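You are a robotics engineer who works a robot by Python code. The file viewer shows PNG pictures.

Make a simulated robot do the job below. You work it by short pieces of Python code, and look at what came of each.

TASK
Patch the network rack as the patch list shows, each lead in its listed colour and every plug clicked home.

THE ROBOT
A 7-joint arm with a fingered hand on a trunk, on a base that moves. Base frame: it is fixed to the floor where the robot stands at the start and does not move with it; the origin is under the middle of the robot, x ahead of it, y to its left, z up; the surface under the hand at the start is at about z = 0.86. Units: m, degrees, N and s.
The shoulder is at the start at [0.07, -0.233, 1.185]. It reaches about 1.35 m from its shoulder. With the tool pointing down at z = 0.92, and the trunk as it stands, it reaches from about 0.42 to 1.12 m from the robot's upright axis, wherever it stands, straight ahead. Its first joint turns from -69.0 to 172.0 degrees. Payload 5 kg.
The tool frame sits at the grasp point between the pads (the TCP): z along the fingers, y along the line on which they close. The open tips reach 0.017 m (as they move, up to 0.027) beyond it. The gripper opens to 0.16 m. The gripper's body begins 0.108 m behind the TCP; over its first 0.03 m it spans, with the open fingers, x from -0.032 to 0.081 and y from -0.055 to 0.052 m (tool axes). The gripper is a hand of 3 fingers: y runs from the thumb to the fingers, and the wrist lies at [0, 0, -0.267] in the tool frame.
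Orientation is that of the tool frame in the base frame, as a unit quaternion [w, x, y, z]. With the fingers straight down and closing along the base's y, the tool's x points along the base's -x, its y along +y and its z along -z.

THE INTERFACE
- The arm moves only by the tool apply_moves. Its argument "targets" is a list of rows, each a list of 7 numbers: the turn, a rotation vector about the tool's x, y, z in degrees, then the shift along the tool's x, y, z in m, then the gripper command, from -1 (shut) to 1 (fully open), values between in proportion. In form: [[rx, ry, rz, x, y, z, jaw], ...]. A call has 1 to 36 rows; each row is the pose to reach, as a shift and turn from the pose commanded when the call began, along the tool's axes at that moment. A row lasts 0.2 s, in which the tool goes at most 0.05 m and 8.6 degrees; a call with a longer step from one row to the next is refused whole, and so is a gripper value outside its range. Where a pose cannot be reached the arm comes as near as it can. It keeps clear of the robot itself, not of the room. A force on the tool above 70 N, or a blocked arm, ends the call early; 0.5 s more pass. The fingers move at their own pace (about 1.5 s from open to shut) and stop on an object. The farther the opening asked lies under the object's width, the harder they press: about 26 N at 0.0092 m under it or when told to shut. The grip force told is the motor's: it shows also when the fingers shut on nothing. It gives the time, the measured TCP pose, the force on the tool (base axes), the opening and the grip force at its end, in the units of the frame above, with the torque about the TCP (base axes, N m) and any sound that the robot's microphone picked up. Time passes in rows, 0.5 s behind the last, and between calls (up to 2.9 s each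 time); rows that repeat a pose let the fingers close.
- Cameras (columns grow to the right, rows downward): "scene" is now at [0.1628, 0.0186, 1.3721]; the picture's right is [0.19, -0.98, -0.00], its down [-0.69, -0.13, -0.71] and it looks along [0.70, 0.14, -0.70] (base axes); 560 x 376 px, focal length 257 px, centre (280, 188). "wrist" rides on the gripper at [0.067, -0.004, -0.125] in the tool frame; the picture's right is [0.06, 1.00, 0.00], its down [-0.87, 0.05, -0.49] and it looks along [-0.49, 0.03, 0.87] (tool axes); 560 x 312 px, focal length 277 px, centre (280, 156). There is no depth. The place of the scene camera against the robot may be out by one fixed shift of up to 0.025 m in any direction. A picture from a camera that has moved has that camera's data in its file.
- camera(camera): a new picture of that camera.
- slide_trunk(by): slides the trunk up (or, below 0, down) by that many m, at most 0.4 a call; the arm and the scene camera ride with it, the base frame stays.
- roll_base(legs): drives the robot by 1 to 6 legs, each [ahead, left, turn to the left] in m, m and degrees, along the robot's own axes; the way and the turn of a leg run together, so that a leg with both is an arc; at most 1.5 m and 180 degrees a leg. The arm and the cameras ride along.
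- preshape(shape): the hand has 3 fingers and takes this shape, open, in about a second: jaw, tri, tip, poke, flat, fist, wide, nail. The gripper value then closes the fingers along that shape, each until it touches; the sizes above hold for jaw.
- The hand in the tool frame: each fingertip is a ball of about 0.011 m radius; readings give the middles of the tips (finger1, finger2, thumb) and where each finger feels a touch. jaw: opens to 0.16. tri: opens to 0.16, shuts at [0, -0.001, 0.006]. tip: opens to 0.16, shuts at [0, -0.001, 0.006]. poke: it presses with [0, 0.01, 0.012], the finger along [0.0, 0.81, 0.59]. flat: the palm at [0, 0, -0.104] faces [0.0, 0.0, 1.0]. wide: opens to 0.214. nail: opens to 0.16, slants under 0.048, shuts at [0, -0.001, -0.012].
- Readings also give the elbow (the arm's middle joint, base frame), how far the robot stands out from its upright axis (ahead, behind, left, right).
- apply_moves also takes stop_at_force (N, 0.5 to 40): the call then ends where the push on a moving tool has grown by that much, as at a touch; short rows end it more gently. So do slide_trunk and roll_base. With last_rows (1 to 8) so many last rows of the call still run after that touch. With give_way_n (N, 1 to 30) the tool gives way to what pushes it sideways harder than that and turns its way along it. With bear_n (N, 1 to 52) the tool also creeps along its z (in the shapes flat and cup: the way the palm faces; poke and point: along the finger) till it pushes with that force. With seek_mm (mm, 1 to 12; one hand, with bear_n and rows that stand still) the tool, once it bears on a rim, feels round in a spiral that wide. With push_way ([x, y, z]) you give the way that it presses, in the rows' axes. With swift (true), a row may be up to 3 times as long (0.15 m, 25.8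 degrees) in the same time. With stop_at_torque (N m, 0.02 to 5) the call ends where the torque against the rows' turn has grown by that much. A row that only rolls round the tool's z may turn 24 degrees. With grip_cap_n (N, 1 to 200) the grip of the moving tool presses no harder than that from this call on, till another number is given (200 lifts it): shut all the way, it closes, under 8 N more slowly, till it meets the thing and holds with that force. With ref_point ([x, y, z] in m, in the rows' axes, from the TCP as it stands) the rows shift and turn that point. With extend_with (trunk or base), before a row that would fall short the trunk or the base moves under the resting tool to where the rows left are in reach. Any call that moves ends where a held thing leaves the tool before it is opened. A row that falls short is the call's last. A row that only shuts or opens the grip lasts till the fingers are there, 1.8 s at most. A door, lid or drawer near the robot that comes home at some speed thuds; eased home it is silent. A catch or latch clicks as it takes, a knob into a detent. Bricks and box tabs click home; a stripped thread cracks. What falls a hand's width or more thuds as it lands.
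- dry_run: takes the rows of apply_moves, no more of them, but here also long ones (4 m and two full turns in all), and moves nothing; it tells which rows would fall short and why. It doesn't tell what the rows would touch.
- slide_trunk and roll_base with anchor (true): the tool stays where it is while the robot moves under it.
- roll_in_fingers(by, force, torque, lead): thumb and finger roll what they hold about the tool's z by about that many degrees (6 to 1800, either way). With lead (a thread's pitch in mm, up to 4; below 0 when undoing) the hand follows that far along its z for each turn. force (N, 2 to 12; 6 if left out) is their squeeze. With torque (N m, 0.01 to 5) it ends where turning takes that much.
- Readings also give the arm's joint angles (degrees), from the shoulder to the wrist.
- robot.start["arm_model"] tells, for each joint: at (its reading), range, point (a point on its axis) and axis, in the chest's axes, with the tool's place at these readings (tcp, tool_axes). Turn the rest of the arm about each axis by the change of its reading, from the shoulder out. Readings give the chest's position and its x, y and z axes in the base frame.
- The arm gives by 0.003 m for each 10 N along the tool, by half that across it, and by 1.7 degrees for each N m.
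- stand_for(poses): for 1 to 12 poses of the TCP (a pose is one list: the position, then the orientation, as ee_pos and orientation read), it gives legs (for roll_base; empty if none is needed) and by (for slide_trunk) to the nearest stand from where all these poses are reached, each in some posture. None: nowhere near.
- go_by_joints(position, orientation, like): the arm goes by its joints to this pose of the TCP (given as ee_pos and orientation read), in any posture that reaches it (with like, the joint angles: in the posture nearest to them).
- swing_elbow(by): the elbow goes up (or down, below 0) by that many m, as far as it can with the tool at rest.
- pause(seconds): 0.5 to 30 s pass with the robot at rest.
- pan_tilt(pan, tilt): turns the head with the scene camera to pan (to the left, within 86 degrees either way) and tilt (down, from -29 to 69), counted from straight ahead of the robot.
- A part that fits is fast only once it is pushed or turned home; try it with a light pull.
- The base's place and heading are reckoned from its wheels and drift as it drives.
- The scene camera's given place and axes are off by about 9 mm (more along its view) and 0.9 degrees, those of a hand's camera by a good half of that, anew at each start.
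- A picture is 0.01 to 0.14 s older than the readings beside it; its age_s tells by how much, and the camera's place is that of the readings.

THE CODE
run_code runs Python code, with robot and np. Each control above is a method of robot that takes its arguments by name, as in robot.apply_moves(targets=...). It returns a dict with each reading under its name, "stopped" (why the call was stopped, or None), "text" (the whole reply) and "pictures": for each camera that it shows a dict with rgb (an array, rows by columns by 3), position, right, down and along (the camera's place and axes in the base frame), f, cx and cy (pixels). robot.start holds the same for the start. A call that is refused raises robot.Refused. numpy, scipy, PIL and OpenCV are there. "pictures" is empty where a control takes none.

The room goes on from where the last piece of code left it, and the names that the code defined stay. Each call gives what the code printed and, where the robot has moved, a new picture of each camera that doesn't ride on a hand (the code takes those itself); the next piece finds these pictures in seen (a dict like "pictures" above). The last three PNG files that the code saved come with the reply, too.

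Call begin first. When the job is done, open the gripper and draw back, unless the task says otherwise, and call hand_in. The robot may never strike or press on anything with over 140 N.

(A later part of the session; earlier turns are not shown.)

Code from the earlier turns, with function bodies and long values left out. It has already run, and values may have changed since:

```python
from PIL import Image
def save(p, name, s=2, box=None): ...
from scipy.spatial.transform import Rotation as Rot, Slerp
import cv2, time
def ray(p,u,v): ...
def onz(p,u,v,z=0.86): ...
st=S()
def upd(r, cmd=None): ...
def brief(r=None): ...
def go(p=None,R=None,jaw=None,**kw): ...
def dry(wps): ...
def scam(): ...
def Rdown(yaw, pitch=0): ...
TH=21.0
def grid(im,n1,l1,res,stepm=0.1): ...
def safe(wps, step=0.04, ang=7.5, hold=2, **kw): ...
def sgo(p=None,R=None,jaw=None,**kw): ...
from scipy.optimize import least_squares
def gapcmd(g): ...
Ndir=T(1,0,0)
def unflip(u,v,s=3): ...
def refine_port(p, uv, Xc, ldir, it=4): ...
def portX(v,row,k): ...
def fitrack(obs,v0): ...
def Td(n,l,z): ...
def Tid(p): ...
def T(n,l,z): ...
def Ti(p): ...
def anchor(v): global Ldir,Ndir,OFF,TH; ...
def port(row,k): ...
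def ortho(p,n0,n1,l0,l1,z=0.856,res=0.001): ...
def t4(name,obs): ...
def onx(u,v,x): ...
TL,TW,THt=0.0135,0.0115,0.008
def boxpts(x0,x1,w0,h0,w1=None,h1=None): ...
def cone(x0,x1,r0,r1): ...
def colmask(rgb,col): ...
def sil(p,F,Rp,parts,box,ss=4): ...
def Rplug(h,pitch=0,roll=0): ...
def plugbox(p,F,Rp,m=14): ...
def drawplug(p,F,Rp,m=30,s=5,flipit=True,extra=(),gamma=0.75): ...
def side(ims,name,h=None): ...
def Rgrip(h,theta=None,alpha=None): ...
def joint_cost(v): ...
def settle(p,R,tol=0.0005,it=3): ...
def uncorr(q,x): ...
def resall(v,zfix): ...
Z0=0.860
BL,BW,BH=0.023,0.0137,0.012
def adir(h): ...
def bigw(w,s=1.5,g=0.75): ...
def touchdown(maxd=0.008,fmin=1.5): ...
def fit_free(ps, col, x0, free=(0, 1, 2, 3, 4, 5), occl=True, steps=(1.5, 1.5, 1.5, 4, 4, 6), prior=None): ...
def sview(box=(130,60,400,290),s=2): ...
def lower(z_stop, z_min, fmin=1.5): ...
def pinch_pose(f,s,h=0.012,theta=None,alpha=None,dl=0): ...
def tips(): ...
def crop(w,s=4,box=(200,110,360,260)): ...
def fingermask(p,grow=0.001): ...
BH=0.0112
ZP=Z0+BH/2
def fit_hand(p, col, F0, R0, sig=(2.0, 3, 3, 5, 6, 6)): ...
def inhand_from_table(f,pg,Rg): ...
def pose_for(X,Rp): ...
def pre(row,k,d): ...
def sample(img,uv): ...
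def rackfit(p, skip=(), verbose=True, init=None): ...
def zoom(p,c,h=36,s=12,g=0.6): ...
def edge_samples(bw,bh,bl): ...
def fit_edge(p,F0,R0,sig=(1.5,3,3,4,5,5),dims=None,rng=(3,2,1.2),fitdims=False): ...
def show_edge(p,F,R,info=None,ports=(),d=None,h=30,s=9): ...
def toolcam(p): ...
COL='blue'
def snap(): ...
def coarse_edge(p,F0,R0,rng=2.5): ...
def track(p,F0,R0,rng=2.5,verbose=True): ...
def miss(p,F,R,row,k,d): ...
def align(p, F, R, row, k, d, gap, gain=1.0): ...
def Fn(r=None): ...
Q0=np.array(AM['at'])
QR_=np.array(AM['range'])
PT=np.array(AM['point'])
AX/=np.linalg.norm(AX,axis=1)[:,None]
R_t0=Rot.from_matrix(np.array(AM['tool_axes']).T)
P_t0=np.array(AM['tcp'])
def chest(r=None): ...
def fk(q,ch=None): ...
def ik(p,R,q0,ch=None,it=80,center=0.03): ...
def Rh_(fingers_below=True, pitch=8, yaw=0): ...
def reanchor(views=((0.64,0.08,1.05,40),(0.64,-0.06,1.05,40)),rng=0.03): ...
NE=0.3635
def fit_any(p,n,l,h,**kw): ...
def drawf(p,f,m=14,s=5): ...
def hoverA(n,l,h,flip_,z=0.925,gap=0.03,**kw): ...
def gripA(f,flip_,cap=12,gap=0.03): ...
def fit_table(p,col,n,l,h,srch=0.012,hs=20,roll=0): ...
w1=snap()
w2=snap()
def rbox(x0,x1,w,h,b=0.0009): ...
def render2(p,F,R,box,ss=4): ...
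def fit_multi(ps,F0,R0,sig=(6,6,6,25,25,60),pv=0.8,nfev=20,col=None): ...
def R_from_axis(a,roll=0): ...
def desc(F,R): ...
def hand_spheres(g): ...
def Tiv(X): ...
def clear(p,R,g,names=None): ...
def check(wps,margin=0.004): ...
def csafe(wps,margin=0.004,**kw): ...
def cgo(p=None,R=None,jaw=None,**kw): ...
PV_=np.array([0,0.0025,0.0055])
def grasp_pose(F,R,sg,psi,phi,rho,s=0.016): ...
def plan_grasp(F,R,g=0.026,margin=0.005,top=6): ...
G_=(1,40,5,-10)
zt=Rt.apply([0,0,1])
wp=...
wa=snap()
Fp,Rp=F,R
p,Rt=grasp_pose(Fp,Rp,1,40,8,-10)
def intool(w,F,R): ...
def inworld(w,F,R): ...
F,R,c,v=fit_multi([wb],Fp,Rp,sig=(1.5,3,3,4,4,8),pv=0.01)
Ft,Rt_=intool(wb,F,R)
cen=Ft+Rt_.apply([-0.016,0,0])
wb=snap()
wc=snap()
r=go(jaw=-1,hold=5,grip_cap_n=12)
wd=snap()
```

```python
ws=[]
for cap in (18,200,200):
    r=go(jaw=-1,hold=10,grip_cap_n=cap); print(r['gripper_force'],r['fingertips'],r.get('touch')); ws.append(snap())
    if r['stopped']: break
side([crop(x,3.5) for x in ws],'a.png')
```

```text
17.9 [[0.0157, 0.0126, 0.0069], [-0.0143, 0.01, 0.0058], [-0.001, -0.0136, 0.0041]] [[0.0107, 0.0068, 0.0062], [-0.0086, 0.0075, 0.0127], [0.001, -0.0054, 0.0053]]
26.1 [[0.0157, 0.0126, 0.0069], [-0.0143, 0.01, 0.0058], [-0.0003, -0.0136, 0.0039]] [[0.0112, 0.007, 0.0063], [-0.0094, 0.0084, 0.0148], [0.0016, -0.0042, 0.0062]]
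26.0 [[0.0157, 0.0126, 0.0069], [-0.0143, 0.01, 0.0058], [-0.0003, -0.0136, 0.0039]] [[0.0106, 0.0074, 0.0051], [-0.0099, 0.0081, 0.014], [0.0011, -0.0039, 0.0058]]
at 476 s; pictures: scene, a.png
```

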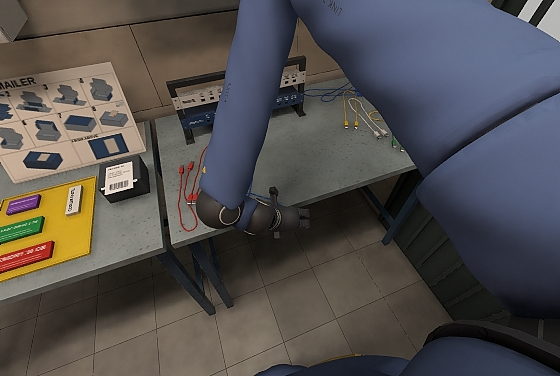

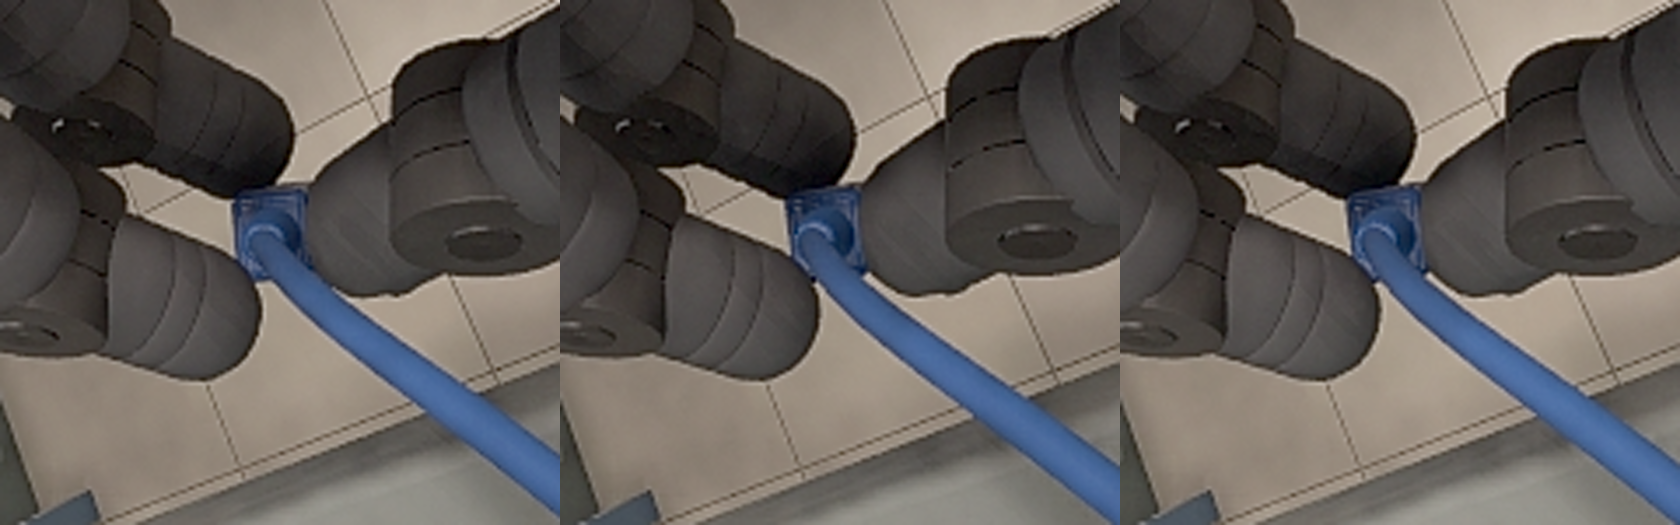

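```python
w=ws[-1]; q=toolcam(w)
def rayp(u,v,d): o,dd=ray(q,u,v); return o+dd*d
Cr=rayp(283.7,135.1,0.1435); dview=ray(q,283.7,135.1)[1]
a=dview-q['right']*np.tan(np.radians(6))+q['down']*np.tan(np.radians(5)); a/=np.linalg.norm(a)
up=-np.array([0,1.,0]); up-=a*(up@a); up/=np.linalg.norm(up)
Rh=Rot.from_matrix(np.stack([a,np.cross(up,a),up],1)); Fh=Cr+a*BL
print('axis',a,'tips in plug frame',[(Rh.inv().apply(x-Fh)*1000).round(1) for x in w['tips']],[(Rh.inv().apply(x-Fh)*1000).round(1) for x in np.array(st.r['touch'])])
def pose_for(X,Rp): 
    R=Rp*Rh.inv(); return X-R.apply(Fh),R
for pit in (0,-4,-8):
    p,R=pose_for(port('S',1)-Ndir*0.005,Rplug(0,pit)); print(pit,clear(p,R,0.004,['table']),clear(p,R,0.004,['switch','panel']),clear(p,R,0.02,['table']),Tid(R.apply([0,0,1])))
q_,e,pts=ik(p,R,st.r['joint angles']); print(q_,e,Tiv(pts))
Image.fromarray(show_edge(w,Fh,Rh,s=9)).save('a.png')
```

```text
axis [-0.5066 -0.0635  0.8598] tips in plug frame [array([-23. , -12.3,  -9.2]), array([-8.6, 14.1, -7.5]), array([-15.8,   3. ,  16.6])] [array([-21.6,  -7. ,  -4.1]), array([-3.7,  6.2, -6. ]), array([-15.5,   0.8,   6.8])]
0 (0.010599001634399986, 'table') (-0.0003666797622862124, 'switch') (0.0026151505367614358, 'table') [ 0.8598 -0.5077 -0.0547]
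-4 (0.014805939123054846, 'table') (0.0004237553562325162, 'switch') (0.006876976532045121, 'table') [ 0.8539 -0.5077 -0.1146]
-8 (0.019208858280502686, 'table') (0.0012218697802119953, 'switch') (0.011373413304848768, 'table') [ 0.8438 -0.5077 -0.1738]
[  95.0104  -12.3608 -147.       77.2575  -84.      -45.3967   49.2334] 0.0456121008228347 [[-0.1435  0.0952  1.3479]
 [-0.1432  0.0073  1.3478]
 [ 0.0206  0.0441  1.3623]
 [ 0.4011  0.1499  1.364 ]
 [ 0.5094  0.394   1.0323]
 [ 0.5327  0.3229  0.975 ]
 [ 0.5798  0.2975  0.9621]]
at 476 s; pictures: a.png
```

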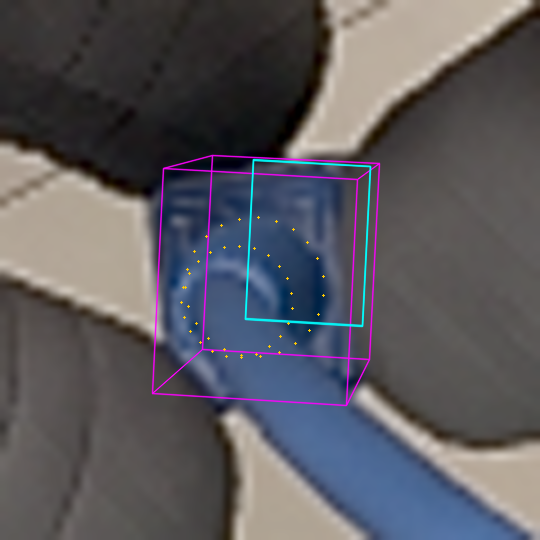

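```python
cp,cR=chest()
for roll,pit in ((0,-3),(180,-10)):
    p,R=pose_for(port('S',1)-Ndir*0.005,Rplug(0,pit,roll)); print('roll',roll,clear(p,R,0.004,['table']),clear(p,R,0.016,['table']),Tid(R.apply([0,0,1])))
    for dn,dl,dz in [(0,0,0),(0.05,0.2,0),(0.05,0.3,-0.1),(0.1,0.2,-0.1)]:
        q_,e,pts=ik(p,R,st.r['joint angles'],(cp+Td(dn,dl,dz),cR)); print((dn,dl,dz),q_.round(0),round(e,3),Ti(pts[3]).round(2))
```

```text
roll 0 (0.013735013750609827, 'table') (0.007775273846693976, 'table') [ 0.8558 -0.5077 -0.0996]
(0, 0, 0) [  93.  -14. -147.   75.  -84.  -48.   56.] 0.088 [0.4  0.16 1.34]
(0.05, 0.2, 0) [  97.   -2. -147.   94.  -84.  -55.   72.] 0.178 [0.47 0.25 1.39]
(0.05, 0.3, -0.1) [ 107.   12. -147.  103.  -84.  -63.   65.] 0.139 [0.45 0.21 1.38]
(0.1, 0.2, -0.1) [ 111.   -9. -147.  112.  -84.  -44.   81.] 0.237 [0.48 0.32 1.42]
roll 180 (0.00121026214053023, 'table') (-0.004752824049604629, 'table') [ 0.8563  0.5077 -0.0954]
(0, 0, 0) [ 109.  -23. -147.  107.  -84. -106.  -51.] 0.588 [0.35 0.24 1.48]
(0.05, 0.2, 0) [ 103.    4. -147.  101.  -84. -115.  -59.] 0.486 [0.46 0.19 1.45]
(0.05, 0.3, -0.1) [ 115.    9. -147.  107.  -84. -115.  -43.] 0.591 [0.43 0.24 1.45]
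(0.1, 0.2, -0.1) [ 115.    6. -147.  117.  -84. -115.  -64.] 0.476 [0.48 0.18 1.46]
at 476 s; pictures: none, as the robot has not moved
```

```python
KX=[np.array([[0,-a[2],a[1]],[a[2],0,-a[0]],[-a[1],a[0],0]]) for a in AX]; KX2=[k@k for k in KX]; Mt0=R_t0.as_matrix()
def fkm(q,cp,cM):
    R=cM; t=cp.copy(); pts=np.zeros((7,3)); axs=np.zeros((7,3)); d=np.radians(np.asarray(q)-Q0)
    for i in range(7):
        pts[i]=R@PT[i]+t; axs[i]=R@AX[i]; Ri=np.eye(3)+np.sin(d[i])*KX[i]+(1-np.cos(d[i]))*KX2[i]
        t=t+R@(PT[i]-Ri@PT[i]); R=R@Ri
    return R@P_t0+t,R@Mt0,pts,axs
MID=QR_.mean(1); HALF=(QR_[:,1]-QR_[:,0])/2
def ik2(p,R,q0,ch=None,wq=0.0):
    cp,cR=ch or chest(); cM=cR.as_matrix(); Mt=R.as_matrix(); q0=np.clip(q0,QR_[:,0]+0.1,QR_[:,1]-0.1)
    def res(q):
        pp,RR,pts,axs=fkm(q,cp,cM)
        return np.r_[(pp-p)*100,(RR-Mt).ravel()*20,((q-MID)/HALF)**4*0.25,(q-q0)*wq]
    s=least_squares(res,q0,bounds=(QR_[:,0],QR_[:,1]),x_scale=20,max_nfev=60)
    pp,RR,pts,_=fkm(s.x,cp,cM); return s.x,float(np.linalg.norm(res(s.x)[:12])/100),pts
SEEDS=[[100,35,-120,110,-50,-40,60],[90,50,-110,110,10,-50,-60],[100,20,-130,110,-60,-70,20],[70,60,-100,105,30,-40,-100]]
def ikb(p,R,ch=None):
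    o=[ik2(p,R,np.array(s,float),ch) for s in SEEDS]; return min(o,key=lambda a:a[1]*100+(((a[0]-MID)/HALF)**8).sum())
p,R=pose_for(port('S',1)-Ndir*0.005,Rplug(0,-3))
for dn,dl,dz in [(0,0,0),(0.05,0.2,0),(0.05,0.3,-0.1),(0.0,0.4,-0.1)]:
    q_,e,pts=ikb(p,R,(cp+Td(dn,dl,dz),cR)); print((dn,dl,dz),q_.round(0),round(e,3),Ti(pts[3]).round(2))
for dn,dl,dz in [(0,0,0),(0,0.1,0),(0,0.1,-0.12)]:
  print(dn,dl,dz)
  for row,k in (('S',1),('S',12),('P',1),('P',12)):
    q_,e,pts=ikb(port(row,k)-Ndir*0.02,Rh_(True,4,27),(cp+Td(dn,dl,dz),cR)); print('  ',row,k,q_.round(0),round(e,3),Ti(pts[3]).round(2),Ti(pts[4]).round(2))
```

```text
(0, 0, 0) [  73.   18. -104.   86.  -26. -103.  -45.] 0.0 [ 0.38 -0.12  1.18]
(0.05, 0.2, 0) [  76.   35. -109.  100.  -41. -101.  -27.] 0.0 [ 0.37 -0.08  1.22]
(0.05, 0.3, -0.1) [  85.   46. -109.  108.  -48.  -95.  -24.] 0.0 [ 0.32 -0.07  1.2 ]
(0.0, 0.4, -0.1) [  75.   51. -111.   99.   61.  -74. -125.] 0.0 [ 0.22 -0.01  1.14]
0 0 0
   S 1 [  54.   41.  -88.   95.   27.  -20. -118.] 0.0 [ 0.22 -0.33  1.09] [ 0.46 -0.01  0.94]
   S 12 [  47.   61.  -77.   87.   21.    6. -108.] 0.0 [ 0.09 -0.47  1.15] [ 0.44 -0.32  0.96]
   P 1 [  58.   44.  -85.  101.   22.  -25. -116.] 0.0 [ 0.23 -0.36  1.13] [ 0.46 -0.02  1.02]
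   P 12 [  51.   65.  -74.   93.   15.    3. -107.] 0.0 [ 0.07 -0.49  1.19] [ 0.44 -0.33  1.04]
0 0.1 0
   S 1 [  52.   49.  -84.   95.   24.  -13. -116.] 0.0 [ 0.18 -0.29  1.11] [ 0.45 -0.01  0.94]
   S 12 [  46.   64.  -75.   80.   20.   15. -105.] 0.0 [ 0.07 -0.38  1.16] [ 0.43 -0.31  0.96]
   P 1 [  56.   52.  -81.  101.   19.  -18. -114.] 0.0 [ 0.17 -0.31  1.14] [ 0.46 -0.01  1.03]
   P 12 [  50.   68.  -72.   86.   14.   12. -104.] 0.0 [ 0.05 -0.4   1.2 ] [ 0.43 -0.31  1.04]
0 0.1 -0.12
   S 1 [  58.   53.  -80.  104.   16.  -20. -112.] 0.0 [ 0.17 -0.32  1.04] [ 0.46 -0.02  0.94]
   S 12 [  51.   70.  -71.   89.   12.   11. -103.] 0.0 [ 0.04 -0.41  1.1 ] [ 0.43 -0.31  0.96]
   P 1 [  62.   55.  -76.  108.    8.  -23. -108.] 0.0 [ 0.17 -0.33  1.07] [ 0.46 -0.02  1.03]
   P 12 [  55.   73.  -68.   93.    5.    9. -101.] 0.0 [ 0.03 -0.42  1.13] [ 0.44 -0.32  1.04]
at 476 s; pictures: none, as the robot has not moved
```

```python
zt=st.R.apply([0,0,1])
cgo(st.p-zt*0.05-Ndir*0.015,step=0.01,margin=0.002); cgo(st.p+[0,0,0.10],step=0.02)
p,R=pose_for(port('S',1)-Ndir*(TL+0.04),Rplug(0,-3))
wp=[(T(0.6,0.1,1.02),R,-1),(p+[0,0,0.03],R,-1),(p,R,-1)]
print(check(wp),dry(wp)); brief()
```

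```text
(0.0132, 'table', 41) would fall short: row 4, 5, 6, 7, 8, 9 (row 4: joint 3, 5 at its end (1 is at the shoulder); short by 0.042 m and 17.0 degrees; another posture of the arm reaches the last pose; with extend_with the robot looks for a place from which the rows are in reach)
fingertips at the last pose, as now bent (base frame): [[0.577, 0.372, 0.917], [0.581, 0.402, 0.919], [0.579, 0.388, 0.942]]
t 479.6 p [0.2412, 0.1102, 0.959] F [0.0, 0.1, 1.0] M [0.02, -0.01, 0.0] gap 0.0028 gf 26.2 J [118.6, -0.1, -138.7, 140.7, -72.9, -8.6, -29.3] stop None ['mean force: [-0.54, -0.16, -0.23]', 'touch: [[0.0108, 0.0066, 0.0061], [-0.0095, 0.007, 0.0135], [0.0004, -0.0037, 0.0062]]', "joints allow a turn about the tool's z of: [200.0, -140.0]", 'stops so far: 1']
at 480 s; pictures: scene
```

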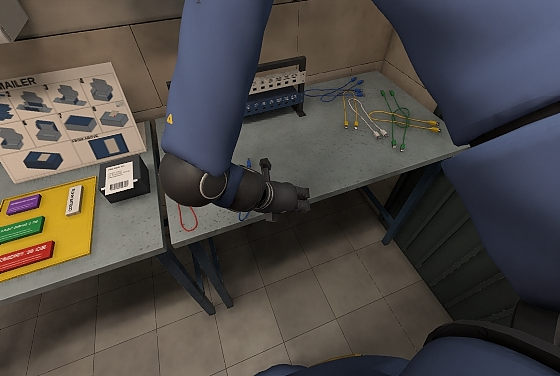

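```python
def jpath(qs,n=10,jaw=None):
    cp,cR=chest(); cM=cR.as_matrix(); q=np.array(st.r['joint angles']); out=[]
    for q1 in qs:
        for t in np.linspace(0,1,n+1)[1:]:
            pp,RR,pts,_=fkm(q+(np.array(q1)-q)*t,cp,cM); out.append((pp,Rot.from_matrix(RR),st.jaw if jaw is None else jaw))
        q=np.array(q1)
    return out
pa=p+[0,0,0.07]-Ndir*0.06
q1,e,pts=ikb(pa,R); print(q1.round(0),e,Ti(pts[3]))
wp=jpath([q1]); print(np.array([Ti(x[0]) for x in wp]).round(2)); print(check(wp)); print(dry(wp))
```

```text
[  79.   22. -112.  105.   -1. -115.  -66.] 0.0013786991123923829 [ 0.3792 -0.1658  1.2309]
[[0.32 0.13 0.91]
 [0.34 0.22 0.89]
 [0.38 0.31 0.89]
 [0.42 0.37 0.9 ]
 [0.47 0.4  0.93]
 [0.53 0.41 0.96]
 [0.58 0.38 0.99]
 [0.62 0.33 1.01]
 [0.65 0.26 1.01]
 [0.65 0.18 1.  ]]
(-0.0029, 'table', 20)
every row is in reach
fingertips at the last pose, as now bent (base frame): [[0.521, 0.35, 0.987], [0.526, 0.38, 0.989], [0.524, 0.367, 1.012]]
at 480 s; pictures: scene
```

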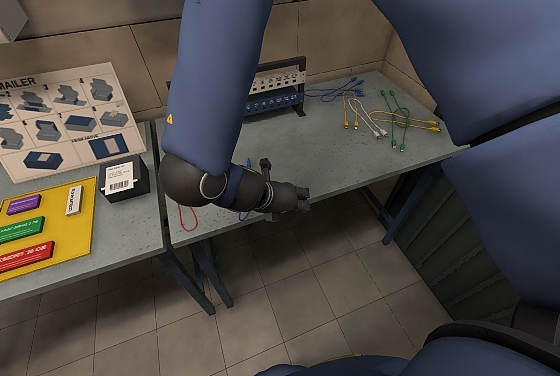

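```python
p0=st.p.copy(); N=len(wp)
wp2=[(p0+(pa-p0)*(i+1)/N+np.array([0,0,0.04*np.sin(np.pi*(i+1)/N)]),x[1],-1) for i,x in enumerate(wp)]+[(pa,R,-1),(p,R,-1)]
print(check(wp2)); t=dry(wp2); print(t)
if t.startswith('every'):
    csafe(wp2,step=0.02,ang=5); brief(); print(Ti(st.r['elbow'])); w=snap()
    d,O=rackfit(w); e,ang=miss(w,Fh,Rh,'S',1,d); print(e*1000,ang)
    side([bigw(w,1.7),show_edge(w,Fh,Rh,None,[port('S',1)+Td(*d)],s=9)],'a.png')
```

```text
(0.0132, 'table', 48)
would fall short: row 8, 9, 10, 11, 12 (row 8: joint 5, 7 at its end (1 is at the shoulder); short by 0.011 m and 6.0 degrees; another posture of the arm reaches the last pose; with extend_with the robot looks for a place from which the rows are in reach)
fingertips at the last pose, as now bent (base frame): [[0.577, 0.372, 0.917], [0.581, 0.402, 0.919], [0.579, 0.388, 0.942]]
at 480 s; pictures: scene
```

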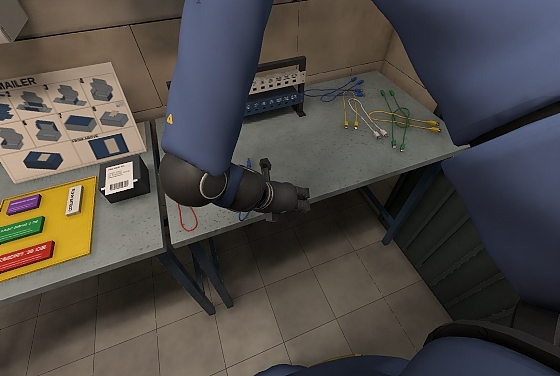

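```python
Rv=Rdown(TH); tipc=Fh+Rh.apply([TL,0,0]); print('tip in tool',tipc*1000)
ps_=T(NE-0.030,0.02,Z0+0.0235)
wp=[(T(0.31,0.03,0.96),Rv,-1),(ps_,Rv,-1)]; print(check(wp),dry(wp)); safe(wp,step=0.02)
r=go(jaw=-1,hold=3,grip_cap_n=9); ws=[snap()]
for k in range(13):
    r=go(st.p+Ndir*0.002,hold=2); print(k,Fn().round(1),r['gripper_force'],r['finger_gap'])
    if k in(6,9,12): ws.append(snap())
    if Fn()[0]<-7 or r['stopped']: ws.append(snap()); break
print(r['fingertips'],r.get('touch'))
side([crop(x,2.6) for x in ws],'a.png')
```

```text
tip in tool [-13.0925   1.067   31.5481]
(0.0103, 'table', 45) every row is in reach
fingertips at the last pose, as now bent (base frame): [[0.262, 0.113, 0.874], [0.291, 0.12, 0.875], [0.285, 0.094, 0.877]]
0 [-0.5 -0.1 -0. ] 8.8 0.0018
1 [-0.2  0.3 -0.2] 9.2 0.0018
2 [-0.5  0.7 -0.2] 9.1 0.0018
3 [ 0.1 -0.  -0.3] 9.1 0.0018
4 [-1.8 -0.4  0.3] 8.8 0.0018
5 [-2.6  0.1  0.3] 9.1 0.0019
6 [-0.1 -0.2 -0.2] 9.4 0.0011
7 [-1.1 -0.1 -0.1] 8.8 0.0011
8 [-1.3  0.1  0. ] 8.4 0.0011
9 [-1.1  0.2  0.2] 8.7 0.0007
10 [-1.9 -0.   0.4] 7.9 0.0
11 [-3.1 -0.6  0.1] 8.9 0.0
12 [-3.5 -0.   1.1] 8.9 0.0
[[0.0148, 0.0111, 0.0068], [-0.0149, 0.0045, 0.0042], [0.0007, -0.0103, 0.0034]] [[0.0106, 0.0034, 0.0054], None, [0.0019, -0.0054, 0.0059]]
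at 499 s; pictures: scene, a.png
```

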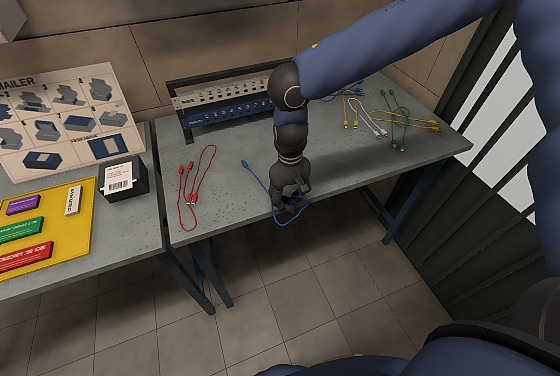

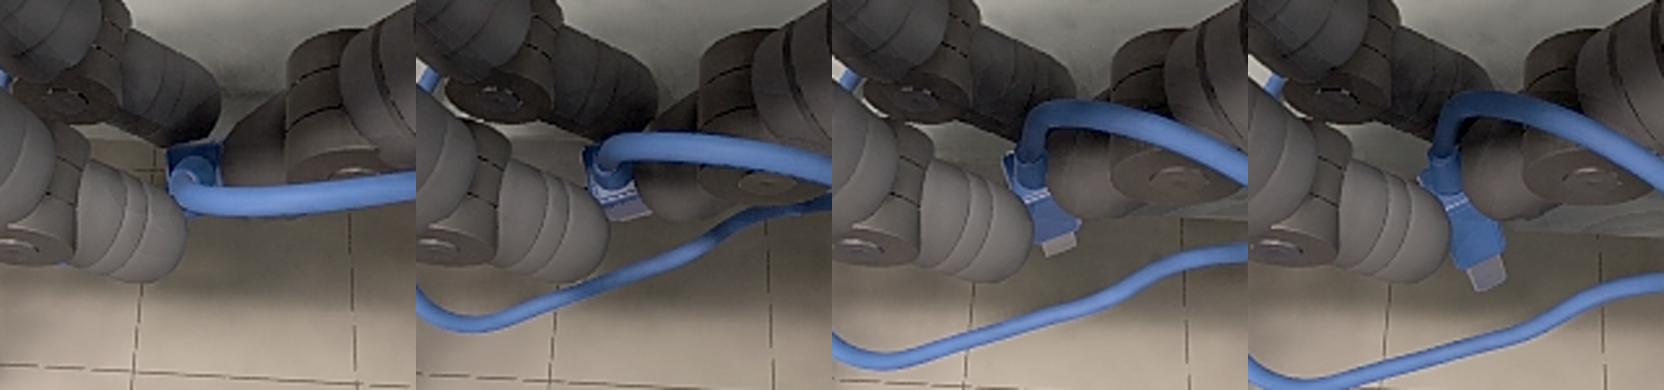

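```python
go(st.p-Ndir*0.004+[0,0,0.03],step=0.01)
csafe([(T(0.40,0.0,1.05),Rv,-1),(T(0.62,-0.12,1.08),Rdown(TH+30),-1),(T(0.66,-0.2,0.98),Rdown(TH+40),-1),(T(0.62,-0.2,0.905),Rdown(TH+40),-1)],step=0.02); brief()
go(jaw=gapcmd(0.05),hold=3); cgo(T(0.56,-0.1,1.10),Rdown(TH,-15),jaw=1); w=snap()
Image.fromarray(bigw(w,2)).save('a.png')
```

```text
t 509.6 p [0.6289, 0.0052, 0.9032] F [0.0, -0.1, -0.2] M [-0.02, 0.01, 0.02] gap 0.0 gf 6.2 J [104.3, 46.4, -124.5, 86.5, -66.5, 10.6, 0.1] stop None ['mean force: [-0.02, -0.19, -0.03]', 'touch: [[0.0105, 0.0055, 0.0064], -, [0.0027, -0.0049, 0.0056]]', "joints allow a turn about the tool's z of: [180.0, -180.0]", 'stops so far: 1']
at 514 s; pictures: scene, a.png
```

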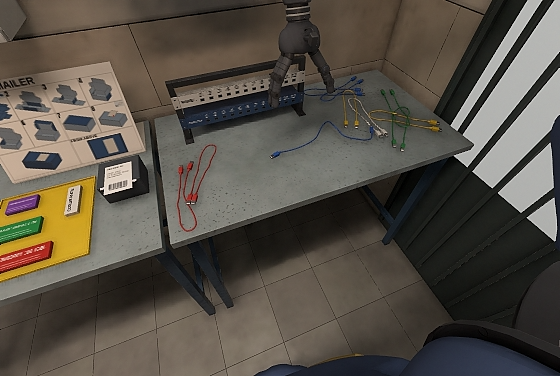

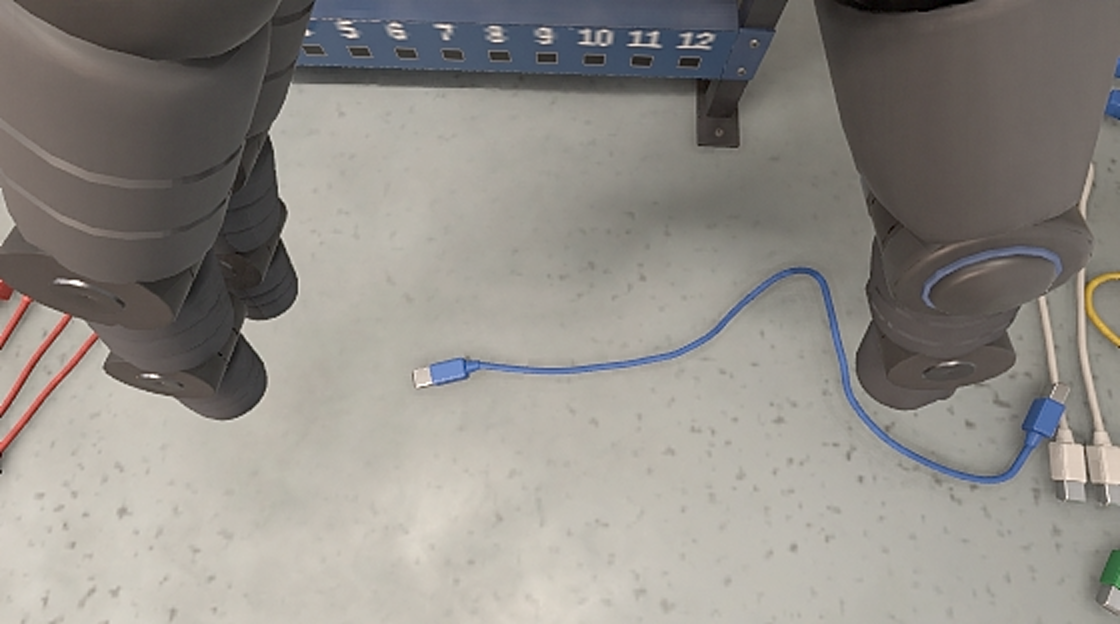

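```python
def px2t(w,u,v,s,z=None): return Ti(onz(w,*unflip(u,v,s),ZP if z is None else z))
a=px2t(w,432,376,2); b=px2t(w,468,367,2); h=np.degrees(np.arctan2(*(a-b)[[1,0]])); print(a,h)
w,f=hoverA(a[0],a[1],h,False,srch=0.009); i0=drawf(w,f)
w1=gripA(f,False)
def hang(le,cross,Lh=0.10,flip_=False,run=0.13,pre=()):
    h=180-cross; d=adir(h); E=T(NE,le,0); R=Rdown(TH+h+(-180 if flip_ else 0)); Z=np.array([0,0,1.])
    wp=list(pre)+[(E-d*run+Z*0.90,R,-1),(E+Z*0.895,R,-1),(E+d*Lh+Z*0.885,R,-1),(E+d*(Lh-0.008)+Z*0.862,R,-1)]
    t=dry(wp)
    if not t.startswith('every'): raise RuntimeError(t)
    csafe(wp,step=0.018,ang=6,margin=0.002)
    go(jaw=gapcmd(0.035),hold=3); go(st.p+[0,0,0.035],hold=3); return snap()
w2=hang(0.0,55,pre=[(T(0.5,-0.12,0.91),Rdown(TH+110),-1)])
side([i0,bigw(w2,1.5)],'a.png',468)
```

```text
[ 0.5774 -0.0077  0.8656] 107.21397537527754
flat (0.5768, -0.0088, 106.4, 882.4, 0) side (0.5773, -0.0097, 106.0, 785.3, 90)
gripA z 0.8778 gap 0.0085 force 8.5 [True, True, True]
at 536 s; pictures: scene, a.png
```

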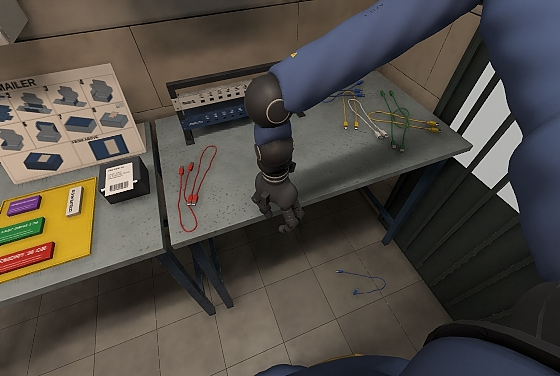

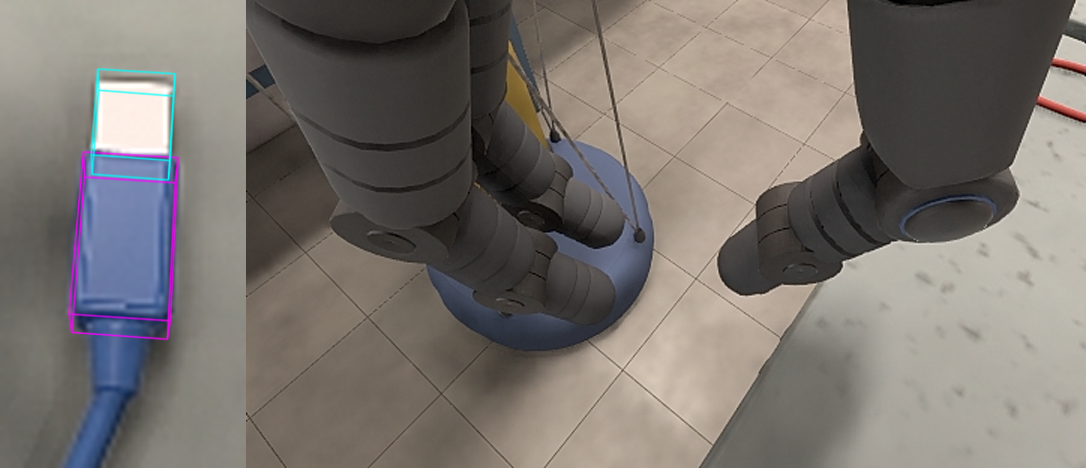

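```python
print(st.r['text'][-400:])
r=upd(robot.pan_tilt(pan=-55,tilt=62)); p=scam()
Image.fromarray(grid(ortho(p,-0.3,0.8,-0.9,0.3,0.004,0.0012),0.8,0.3,0.0012)).save('a.png')
```

```text
832, -0.2108, 1.4255]
joints allow a turn about the tool's z of: [200.0, -140.0]
trunk travel left (down, up): [-0.743, 0.197]
robot x, y, heading: [-0.3156, 0.1154, 21.6]
stands out: [0.617, 0.28, 0.28, 0.655]
chest position: [-0.3044, 0.1123, 1.3515]
chest axes: [[0.9307, 0.3657, -0.0044], [-0.3656, 0.9307, 0.0039], [0.0056, -0.002, 1.0]]
head pan, tilt: [-22.0, 50.1]
heard: thud
stops so far: 1
at 537 s; pictures: scene, a.png
```

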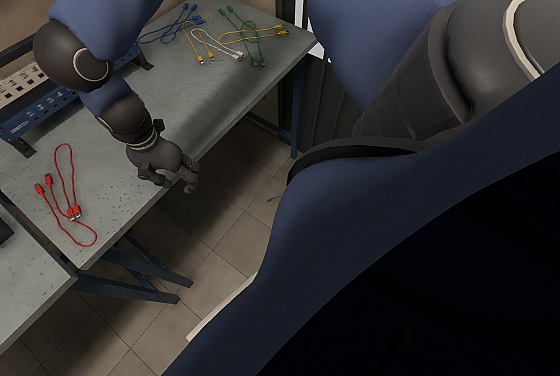

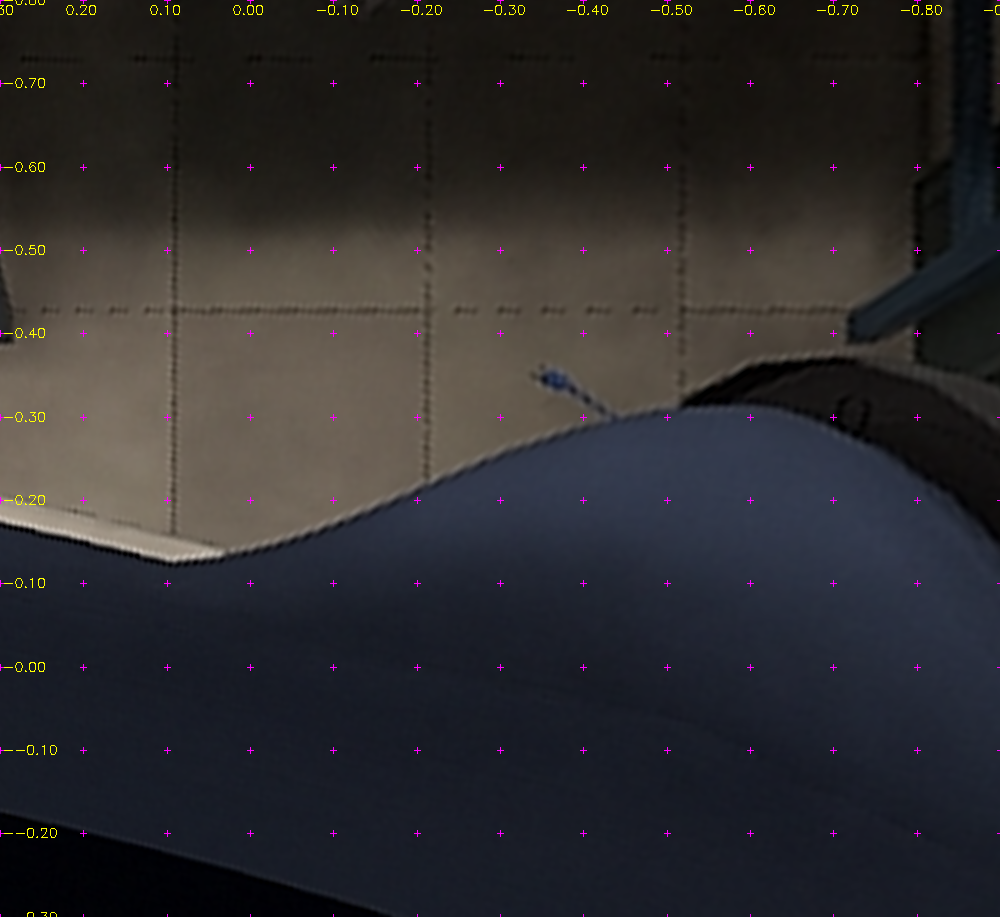

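```python
cgo(st.p+[0,0,0.12]); cgo(T(0.42,0.2,1.15),Rdown(TH+10)); print(st.r['stands out'],Ti(st.r['elbow']))
r=upd(robot.roll_base(legs=[[0.17,0.05,0],[0,0,-75]])); brief(); print(r['robot x, y, heading'],Ti([*r['robot x, y, heading'][:2],0]),Ti(st.pm),Ti(r['elbow']),r['stands out'])
r=upd(robot.pan_tilt(pan=10,tilt=62)); p=scam(); save(p,'b.png',2)
Image.fromarray(grid(ortho(p,-0.3,0.6,-0.9,0.2,0.004,0.0012),0.6,0.2,0.0012)).save('a.png')
```

```text
[0.689, 0.28, 0.28, 0.534] [ 0.3022 -0.1965  1.6284]
t 547.6 p [0.1653, -0.3211, 1.146] F [-0.7, -0.2, -0.4] M [0.0, 0.0, 0.02] gap 0.0367 gf 0.0 J [123.5, 25.1, -112.6, 118.7, -69.0, 22.7, 81.9] stop None ['stops so far: 1']
[-0.1662, 0.2257, -54.7] [-0.0398  0.2918  0.    ] [ 0.0715 -0.3379  1.146 ] [-0.3424 -0.3148  1.6304] [0.689, 0.28, 0.28, 0.533]
at 549 s; pictures: scene, b.png, a.png
```

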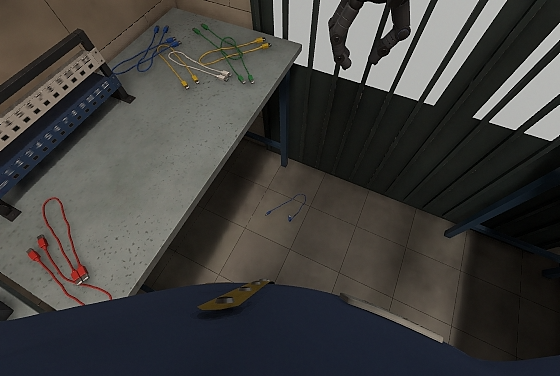

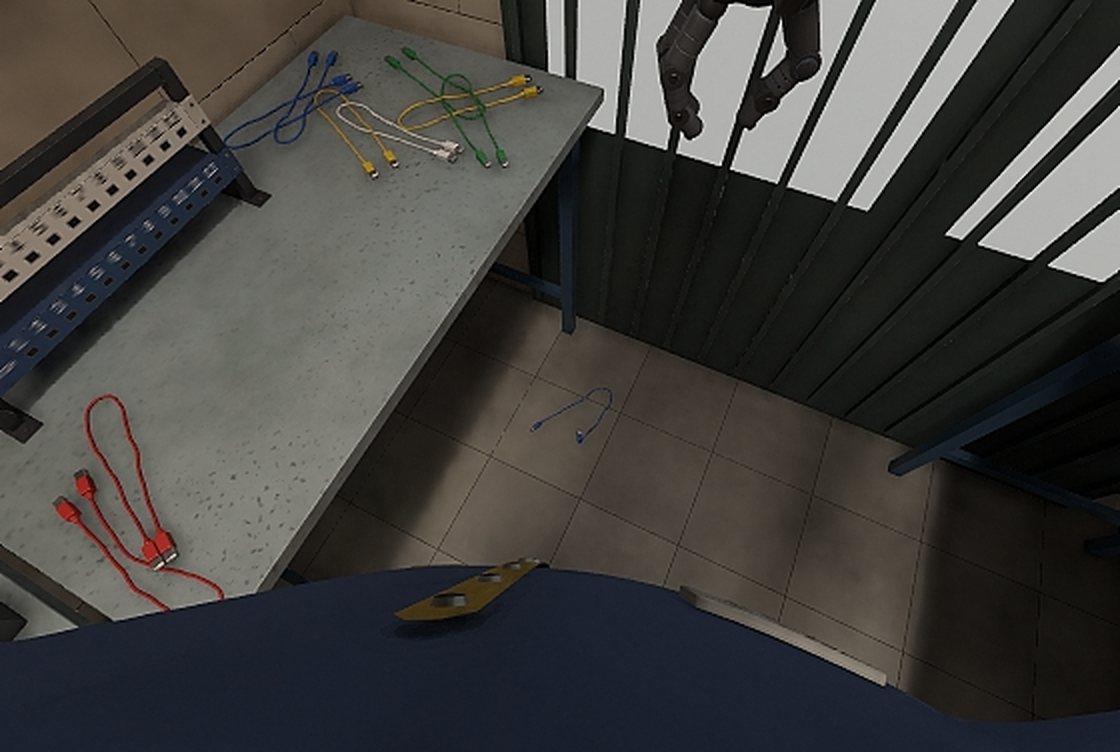

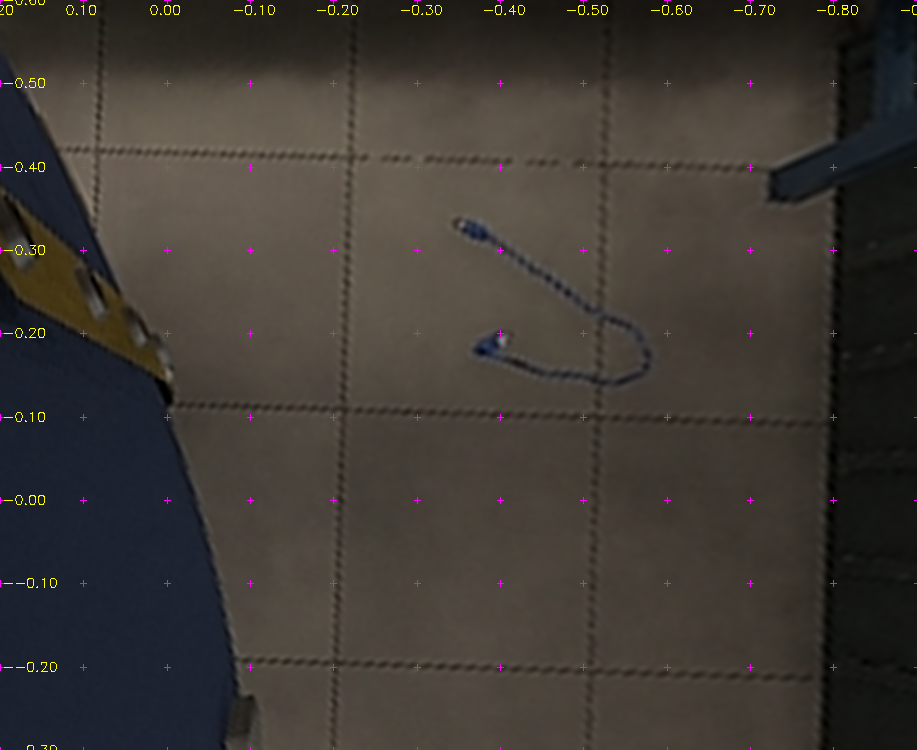

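```python
print('rear table leg',Ti(onz(p,897/2,468/2,0)))
sgo(T(0.15,-0.34,1.1),Rdown(TH-55)); print(Ti(st.r['elbow']))
r=upd(robot.slide_trunk(by=-0.35,stop_at_force=10)); print(r['stopped'],Ti(r['elbow']))
r=upd(robot.slide_trunk(by=-0.30,stop_at_force=10)); print(r['stopped'],Ti(r['elbow']),Ti(st.pm))
wp=[(T(0.18,-0.36,0.12),Rdown(TH-55),gapcmd(0.04))]; print(dry(wp)); safe(wp); brief(); print(Ti(st.r['elbow']))
w=snap(); Image.fromarray(bigw(w,2)).save('a.png')
```

```text
rear table leg [-0.7304 -0.6886  0.    ]
[-0.2584 -0.3377  1.6045]
None [-0.2576 -0.3377  1.2566]
None [-0.2565 -0.334   0.9593] [ 0.1492 -0.3395  0.4518]
every row is in reach
fingertips at the last pose, as now bent (base frame): [[0.278, -0.272, 0.115], [0.303, -0.289, 0.115], [0.259, -0.328, 0.117]]
t 595.7 p [0.2783, -0.3033, 0.1197] F [-0.4, 0.6, -0.6] M [0.01, -0.01, -0.01] gap 0.0412 gf 0.1 J [95.9, 8.2, -126.3, 97.9, -54.2, 1.0, 67.1] stop None ['mean force: [0.31, 0.14, -0.33]', "joints allow a turn about the tool's z of: [110.0, -250.0]", 'stops so far: 1']
[-0.1631 -0.3908  0.7307]
at 596 s; pictures: scene, a.png
```

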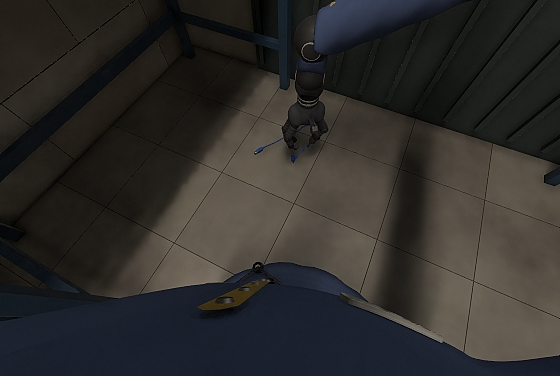

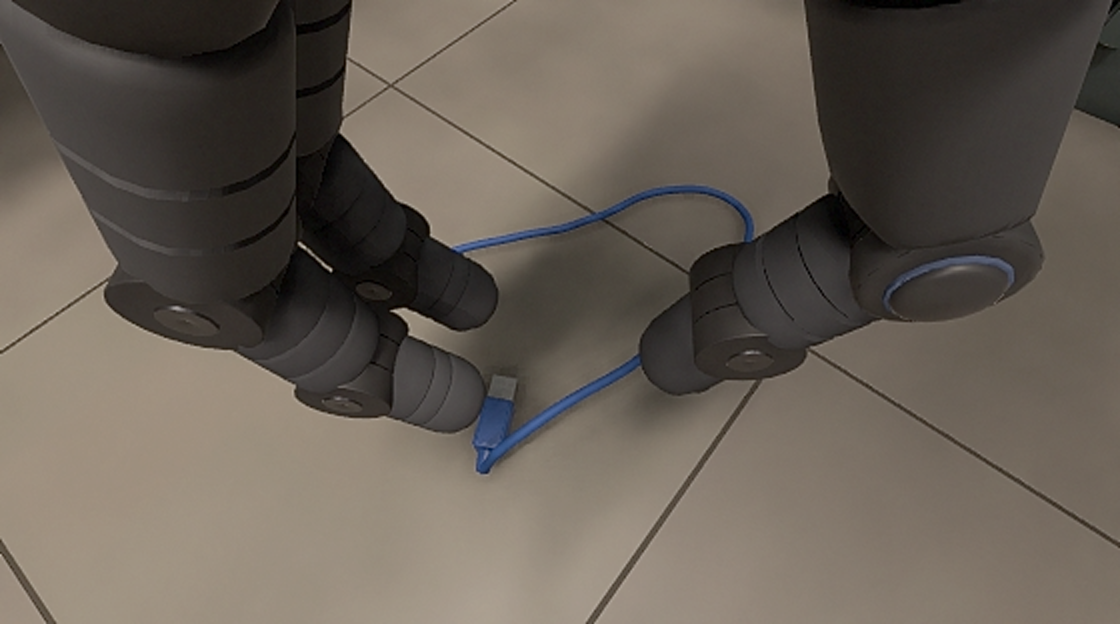

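```python
def hoverA(n,l,h,flip_,dz=0.065,gap=0.03,**kw):
    yaw=h+180 if flip_ else h; C=T(n,l,Z0+dz)-adir(h)*BL/2
    wp=[(C+adir(yaw)*0.012,Rdown(TH+yaw),gapcmd(gap))]
    t=dry(wp)
    if not t.startswith('every'): raise RuntimeError(t)
    csafe(wp); w=snap(); f=fit_any(w,n,l,h,**kw); return w,f
def gripA(f,flip_,cap=12,gap=0.03):
    yaw=f[2]+180 if flip_ else f[2]; R=Rdown(TH+yaw); C=T(f[0],f[1],Z0+0.035)-adir(f[2])*BL/2
    cgo(C,R,jaw=gapcmd(gap)); w=snap(); g=fit_table(w,COL,*f[:3],srch=0.003,hs=0,roll=f[4])
    C=T(g[0],g[1],0)-adir(g[2])*BL/2; dlt=C-w['tcp']; dlt[2]=0
    if np.linalg.norm(dlt)<0.007: go(st.p+dlt)
    st.p=st.p+[0,0,w['tcp'][2]-st.p[2]]
    ok=lower(Z0+0.023,Z0+0.013)
    r=go(jaw=-1,hold=4,grip_cap_n=cap); z=st.pm[2]
    r=go(st.p+[0,0,0.015],step=0.005,hold=2); print('gripA z %.4f gap %.4f force %.1f'%(z,r['finger_gap'],r['gripper_force']),[t is not None for t in (r.get('touch') or [])])
    return snap()
ZT=Z0; Z0=0.0; ZP=Z0+BH/2
w,f=hoverA(0.325,-0.35,58,True,dz=0.09,srch=0.024); print(Ti(st.r['elbow']))
side([bigw(w,1.2),drawf(w,f)],'a.png',374)
```

```text
flat (0.355, -0.3231, 63.4, 694.4, 0) side (0.3553, -0.3233, 62.7, 775.7, 90)
[-0.0748 -0.3654  0.6344]
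at 598 s; pictures: scene, a.png
```

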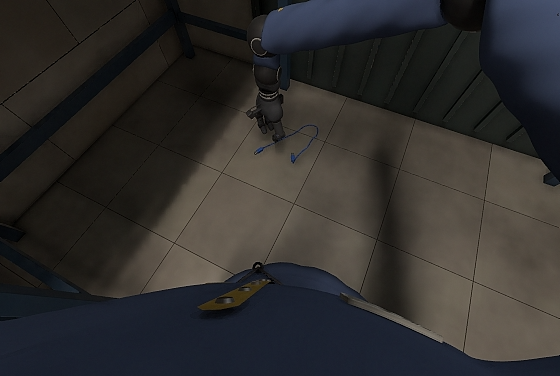

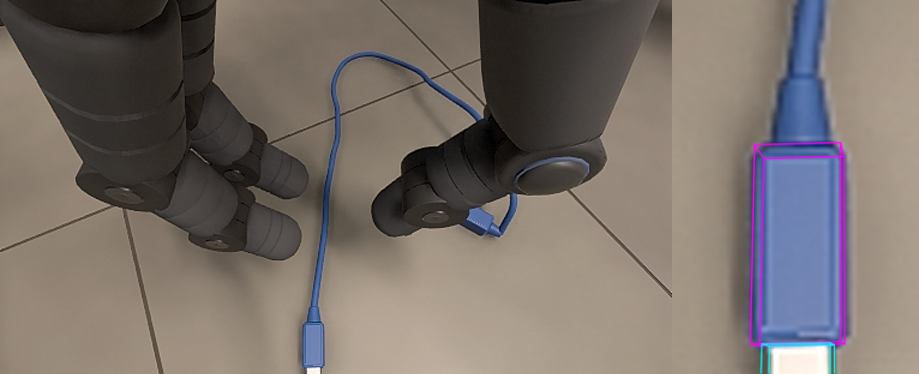

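```python
w1=gripA(f,True,cap=15)
Z0=ZT; ZP=Z0+BH/2
sgo(T(0.28,-0.33,0.12),step=0.02); sgo(T(0.08,-0.33,0.40),Rdown(TH-90),step=0.025); brief(); print(Ti(st.r['elbow']))
r=upd(robot.slide_trunk(by=0.35)); r=upd(robot.slide_trunk(by=0.35)); brief(); print(Ti(st.pm),r['trunk travel left (down, up)'])
r=upd(robot.pan_tilt(pan=5,tilt=45)); p=scam(); Image.fromarray(cv2.resize(p['rgb'][60:330,170:440],None,fx=3,fy=3,interpolation=cv2.INTER_CUBIC)).save('a.png')
```

```text
gripA z 0.0187 gap 0.0072 force 15.3 [True, True, True]
t 613.5 p [0.1706, -0.3125, 0.4016] F [0.5, 0.4, -0.2] M [0.01, 0.0, 0.01] gap 0.0072 gf 15.3 J [113.4, 24.9, -110.7, 118.8, -70.7, 13.3, 106.3] stop None ['mean force: [-0.72, 0.09, -0.12]', 'touch: [[0.0151, 0.0063, 0.0053], [-0.0143, 0.0062, 0.0064], [-0.0014, -0.0054, 0.0044]]', "joints allow a turn about the tool's z of: [60.0, -280.0]", 'stops so far: 1']
[-0.3285 -0.357   0.8915]
t 623.6 p [0.1722, -0.3138, 1.1017] F [-1.3, 0.4, -0.8] M [0.03, -0.02, 0.02] gap 0.0072 gf 15.6 J [113.6, 24.7, -110.9, 119.1, -70.4, 13.4, 106.8] stop None ['touch: [[0.0157, 0.0065, 0.0057], [-0.015, 0.0048, 0.0066], [-0.0009, -0.0054, 0.0053]]', 'stops so far: 1']
[ 0.0805 -0.3336  1.1017] [-0.786, 0.154]
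at 626 s; pictures: scene, a.png
```

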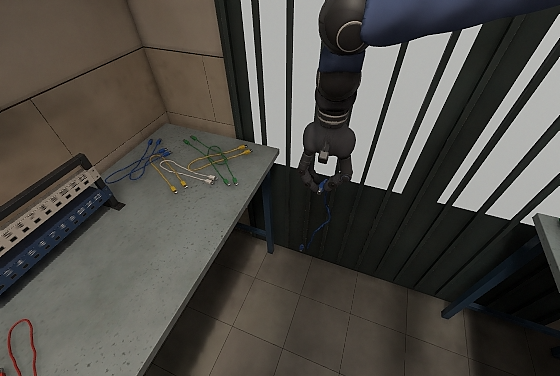

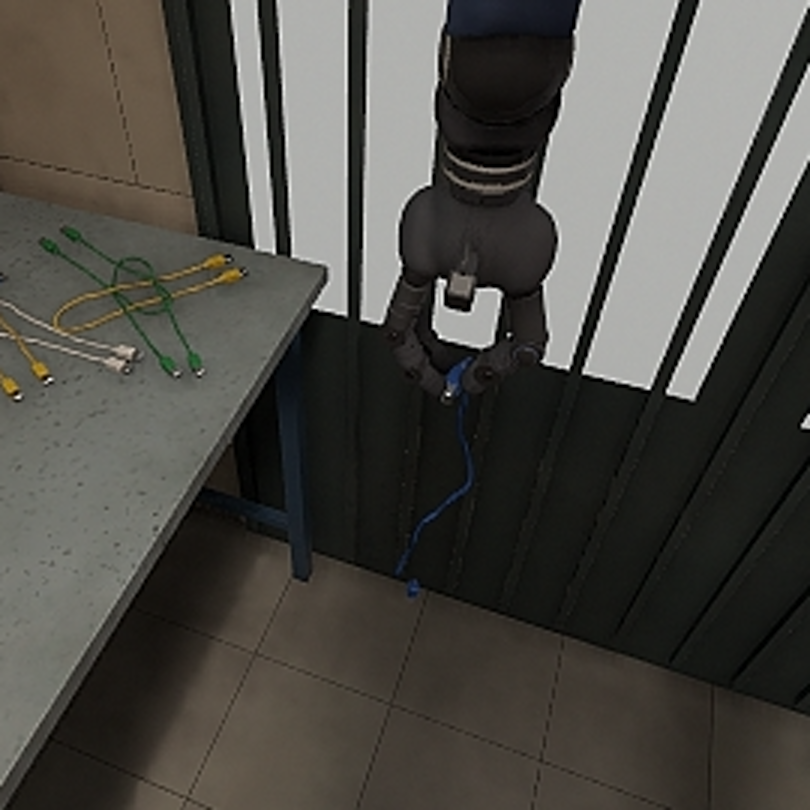

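```python
def drive_to(n,l,h,**kw):
    x,y,hd=st.r['robot x, y, heading']; d=T(n,l,0)-[x,y,0]; c,s=np.cos(np.radians(hd)),np.sin(np.radians(hd)); legs=[]
    if np.linalg.norm(d)>0.005: legs.append([float(c*d[0]+s*d[1]),float(-s*d[0]+c*d[1]),0])
    if abs(TH+h-hd)>0.7: legs.append([0,0,float(TH+h-hd)])
    r=upd(robot.roll_base(legs=legs,**kw)); print('base',Ti([*r['robot x, y, heading'][:2],0]).round(3),round(r['robot x, y, heading'][2]-TH,1),r['stopped'],'tcp',Ti(st.pm).round(3),'elbow',Ti(r['elbow']).round(2)); return r
sgo(T(0.02,-0.2,1.15),step=0.02); print(Ti(st.r['elbow']))
drive_to(-0.22,0.27,-76); drive_to(-0.22,0.27,0); brief()
r=upd(robot.pan_tilt(pan=-18,tilt=50)); w=snap(); Image.fromarray(bigw(w,1.5)).save('a.png')
```

```text
[-0.3657 -0.33    1.6343]
base [-0.22   0.271  0.   ] -75.7 None tcp [-0.158 -0.218  1.148] elbow [-0.54 -0.35  1.63]
base [-0.221  0.271  0.   ] 0.6 None tcp [0.271 0.216 1.147] elbow [ 0.31 -0.19  1.64]
t 637.9 p [0.1508, 0.2673, 1.1471] F [0.3, -0.7, 0.7] M [0.01, 0.0, -0.01] gap 0.0075 gf 14.8 J [118.9, 28.2, -105.2, 138.4, -70.4, 15.9, 123.6] stop None ['touch: [[0.0147, 0.0054, 0.0058], [-0.0154, 0.0053, 0.0056], [-0.001, -0.0065, 0.005]]', 'stops so far: 1']
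at 640 s; pictures: scene, a.png
```

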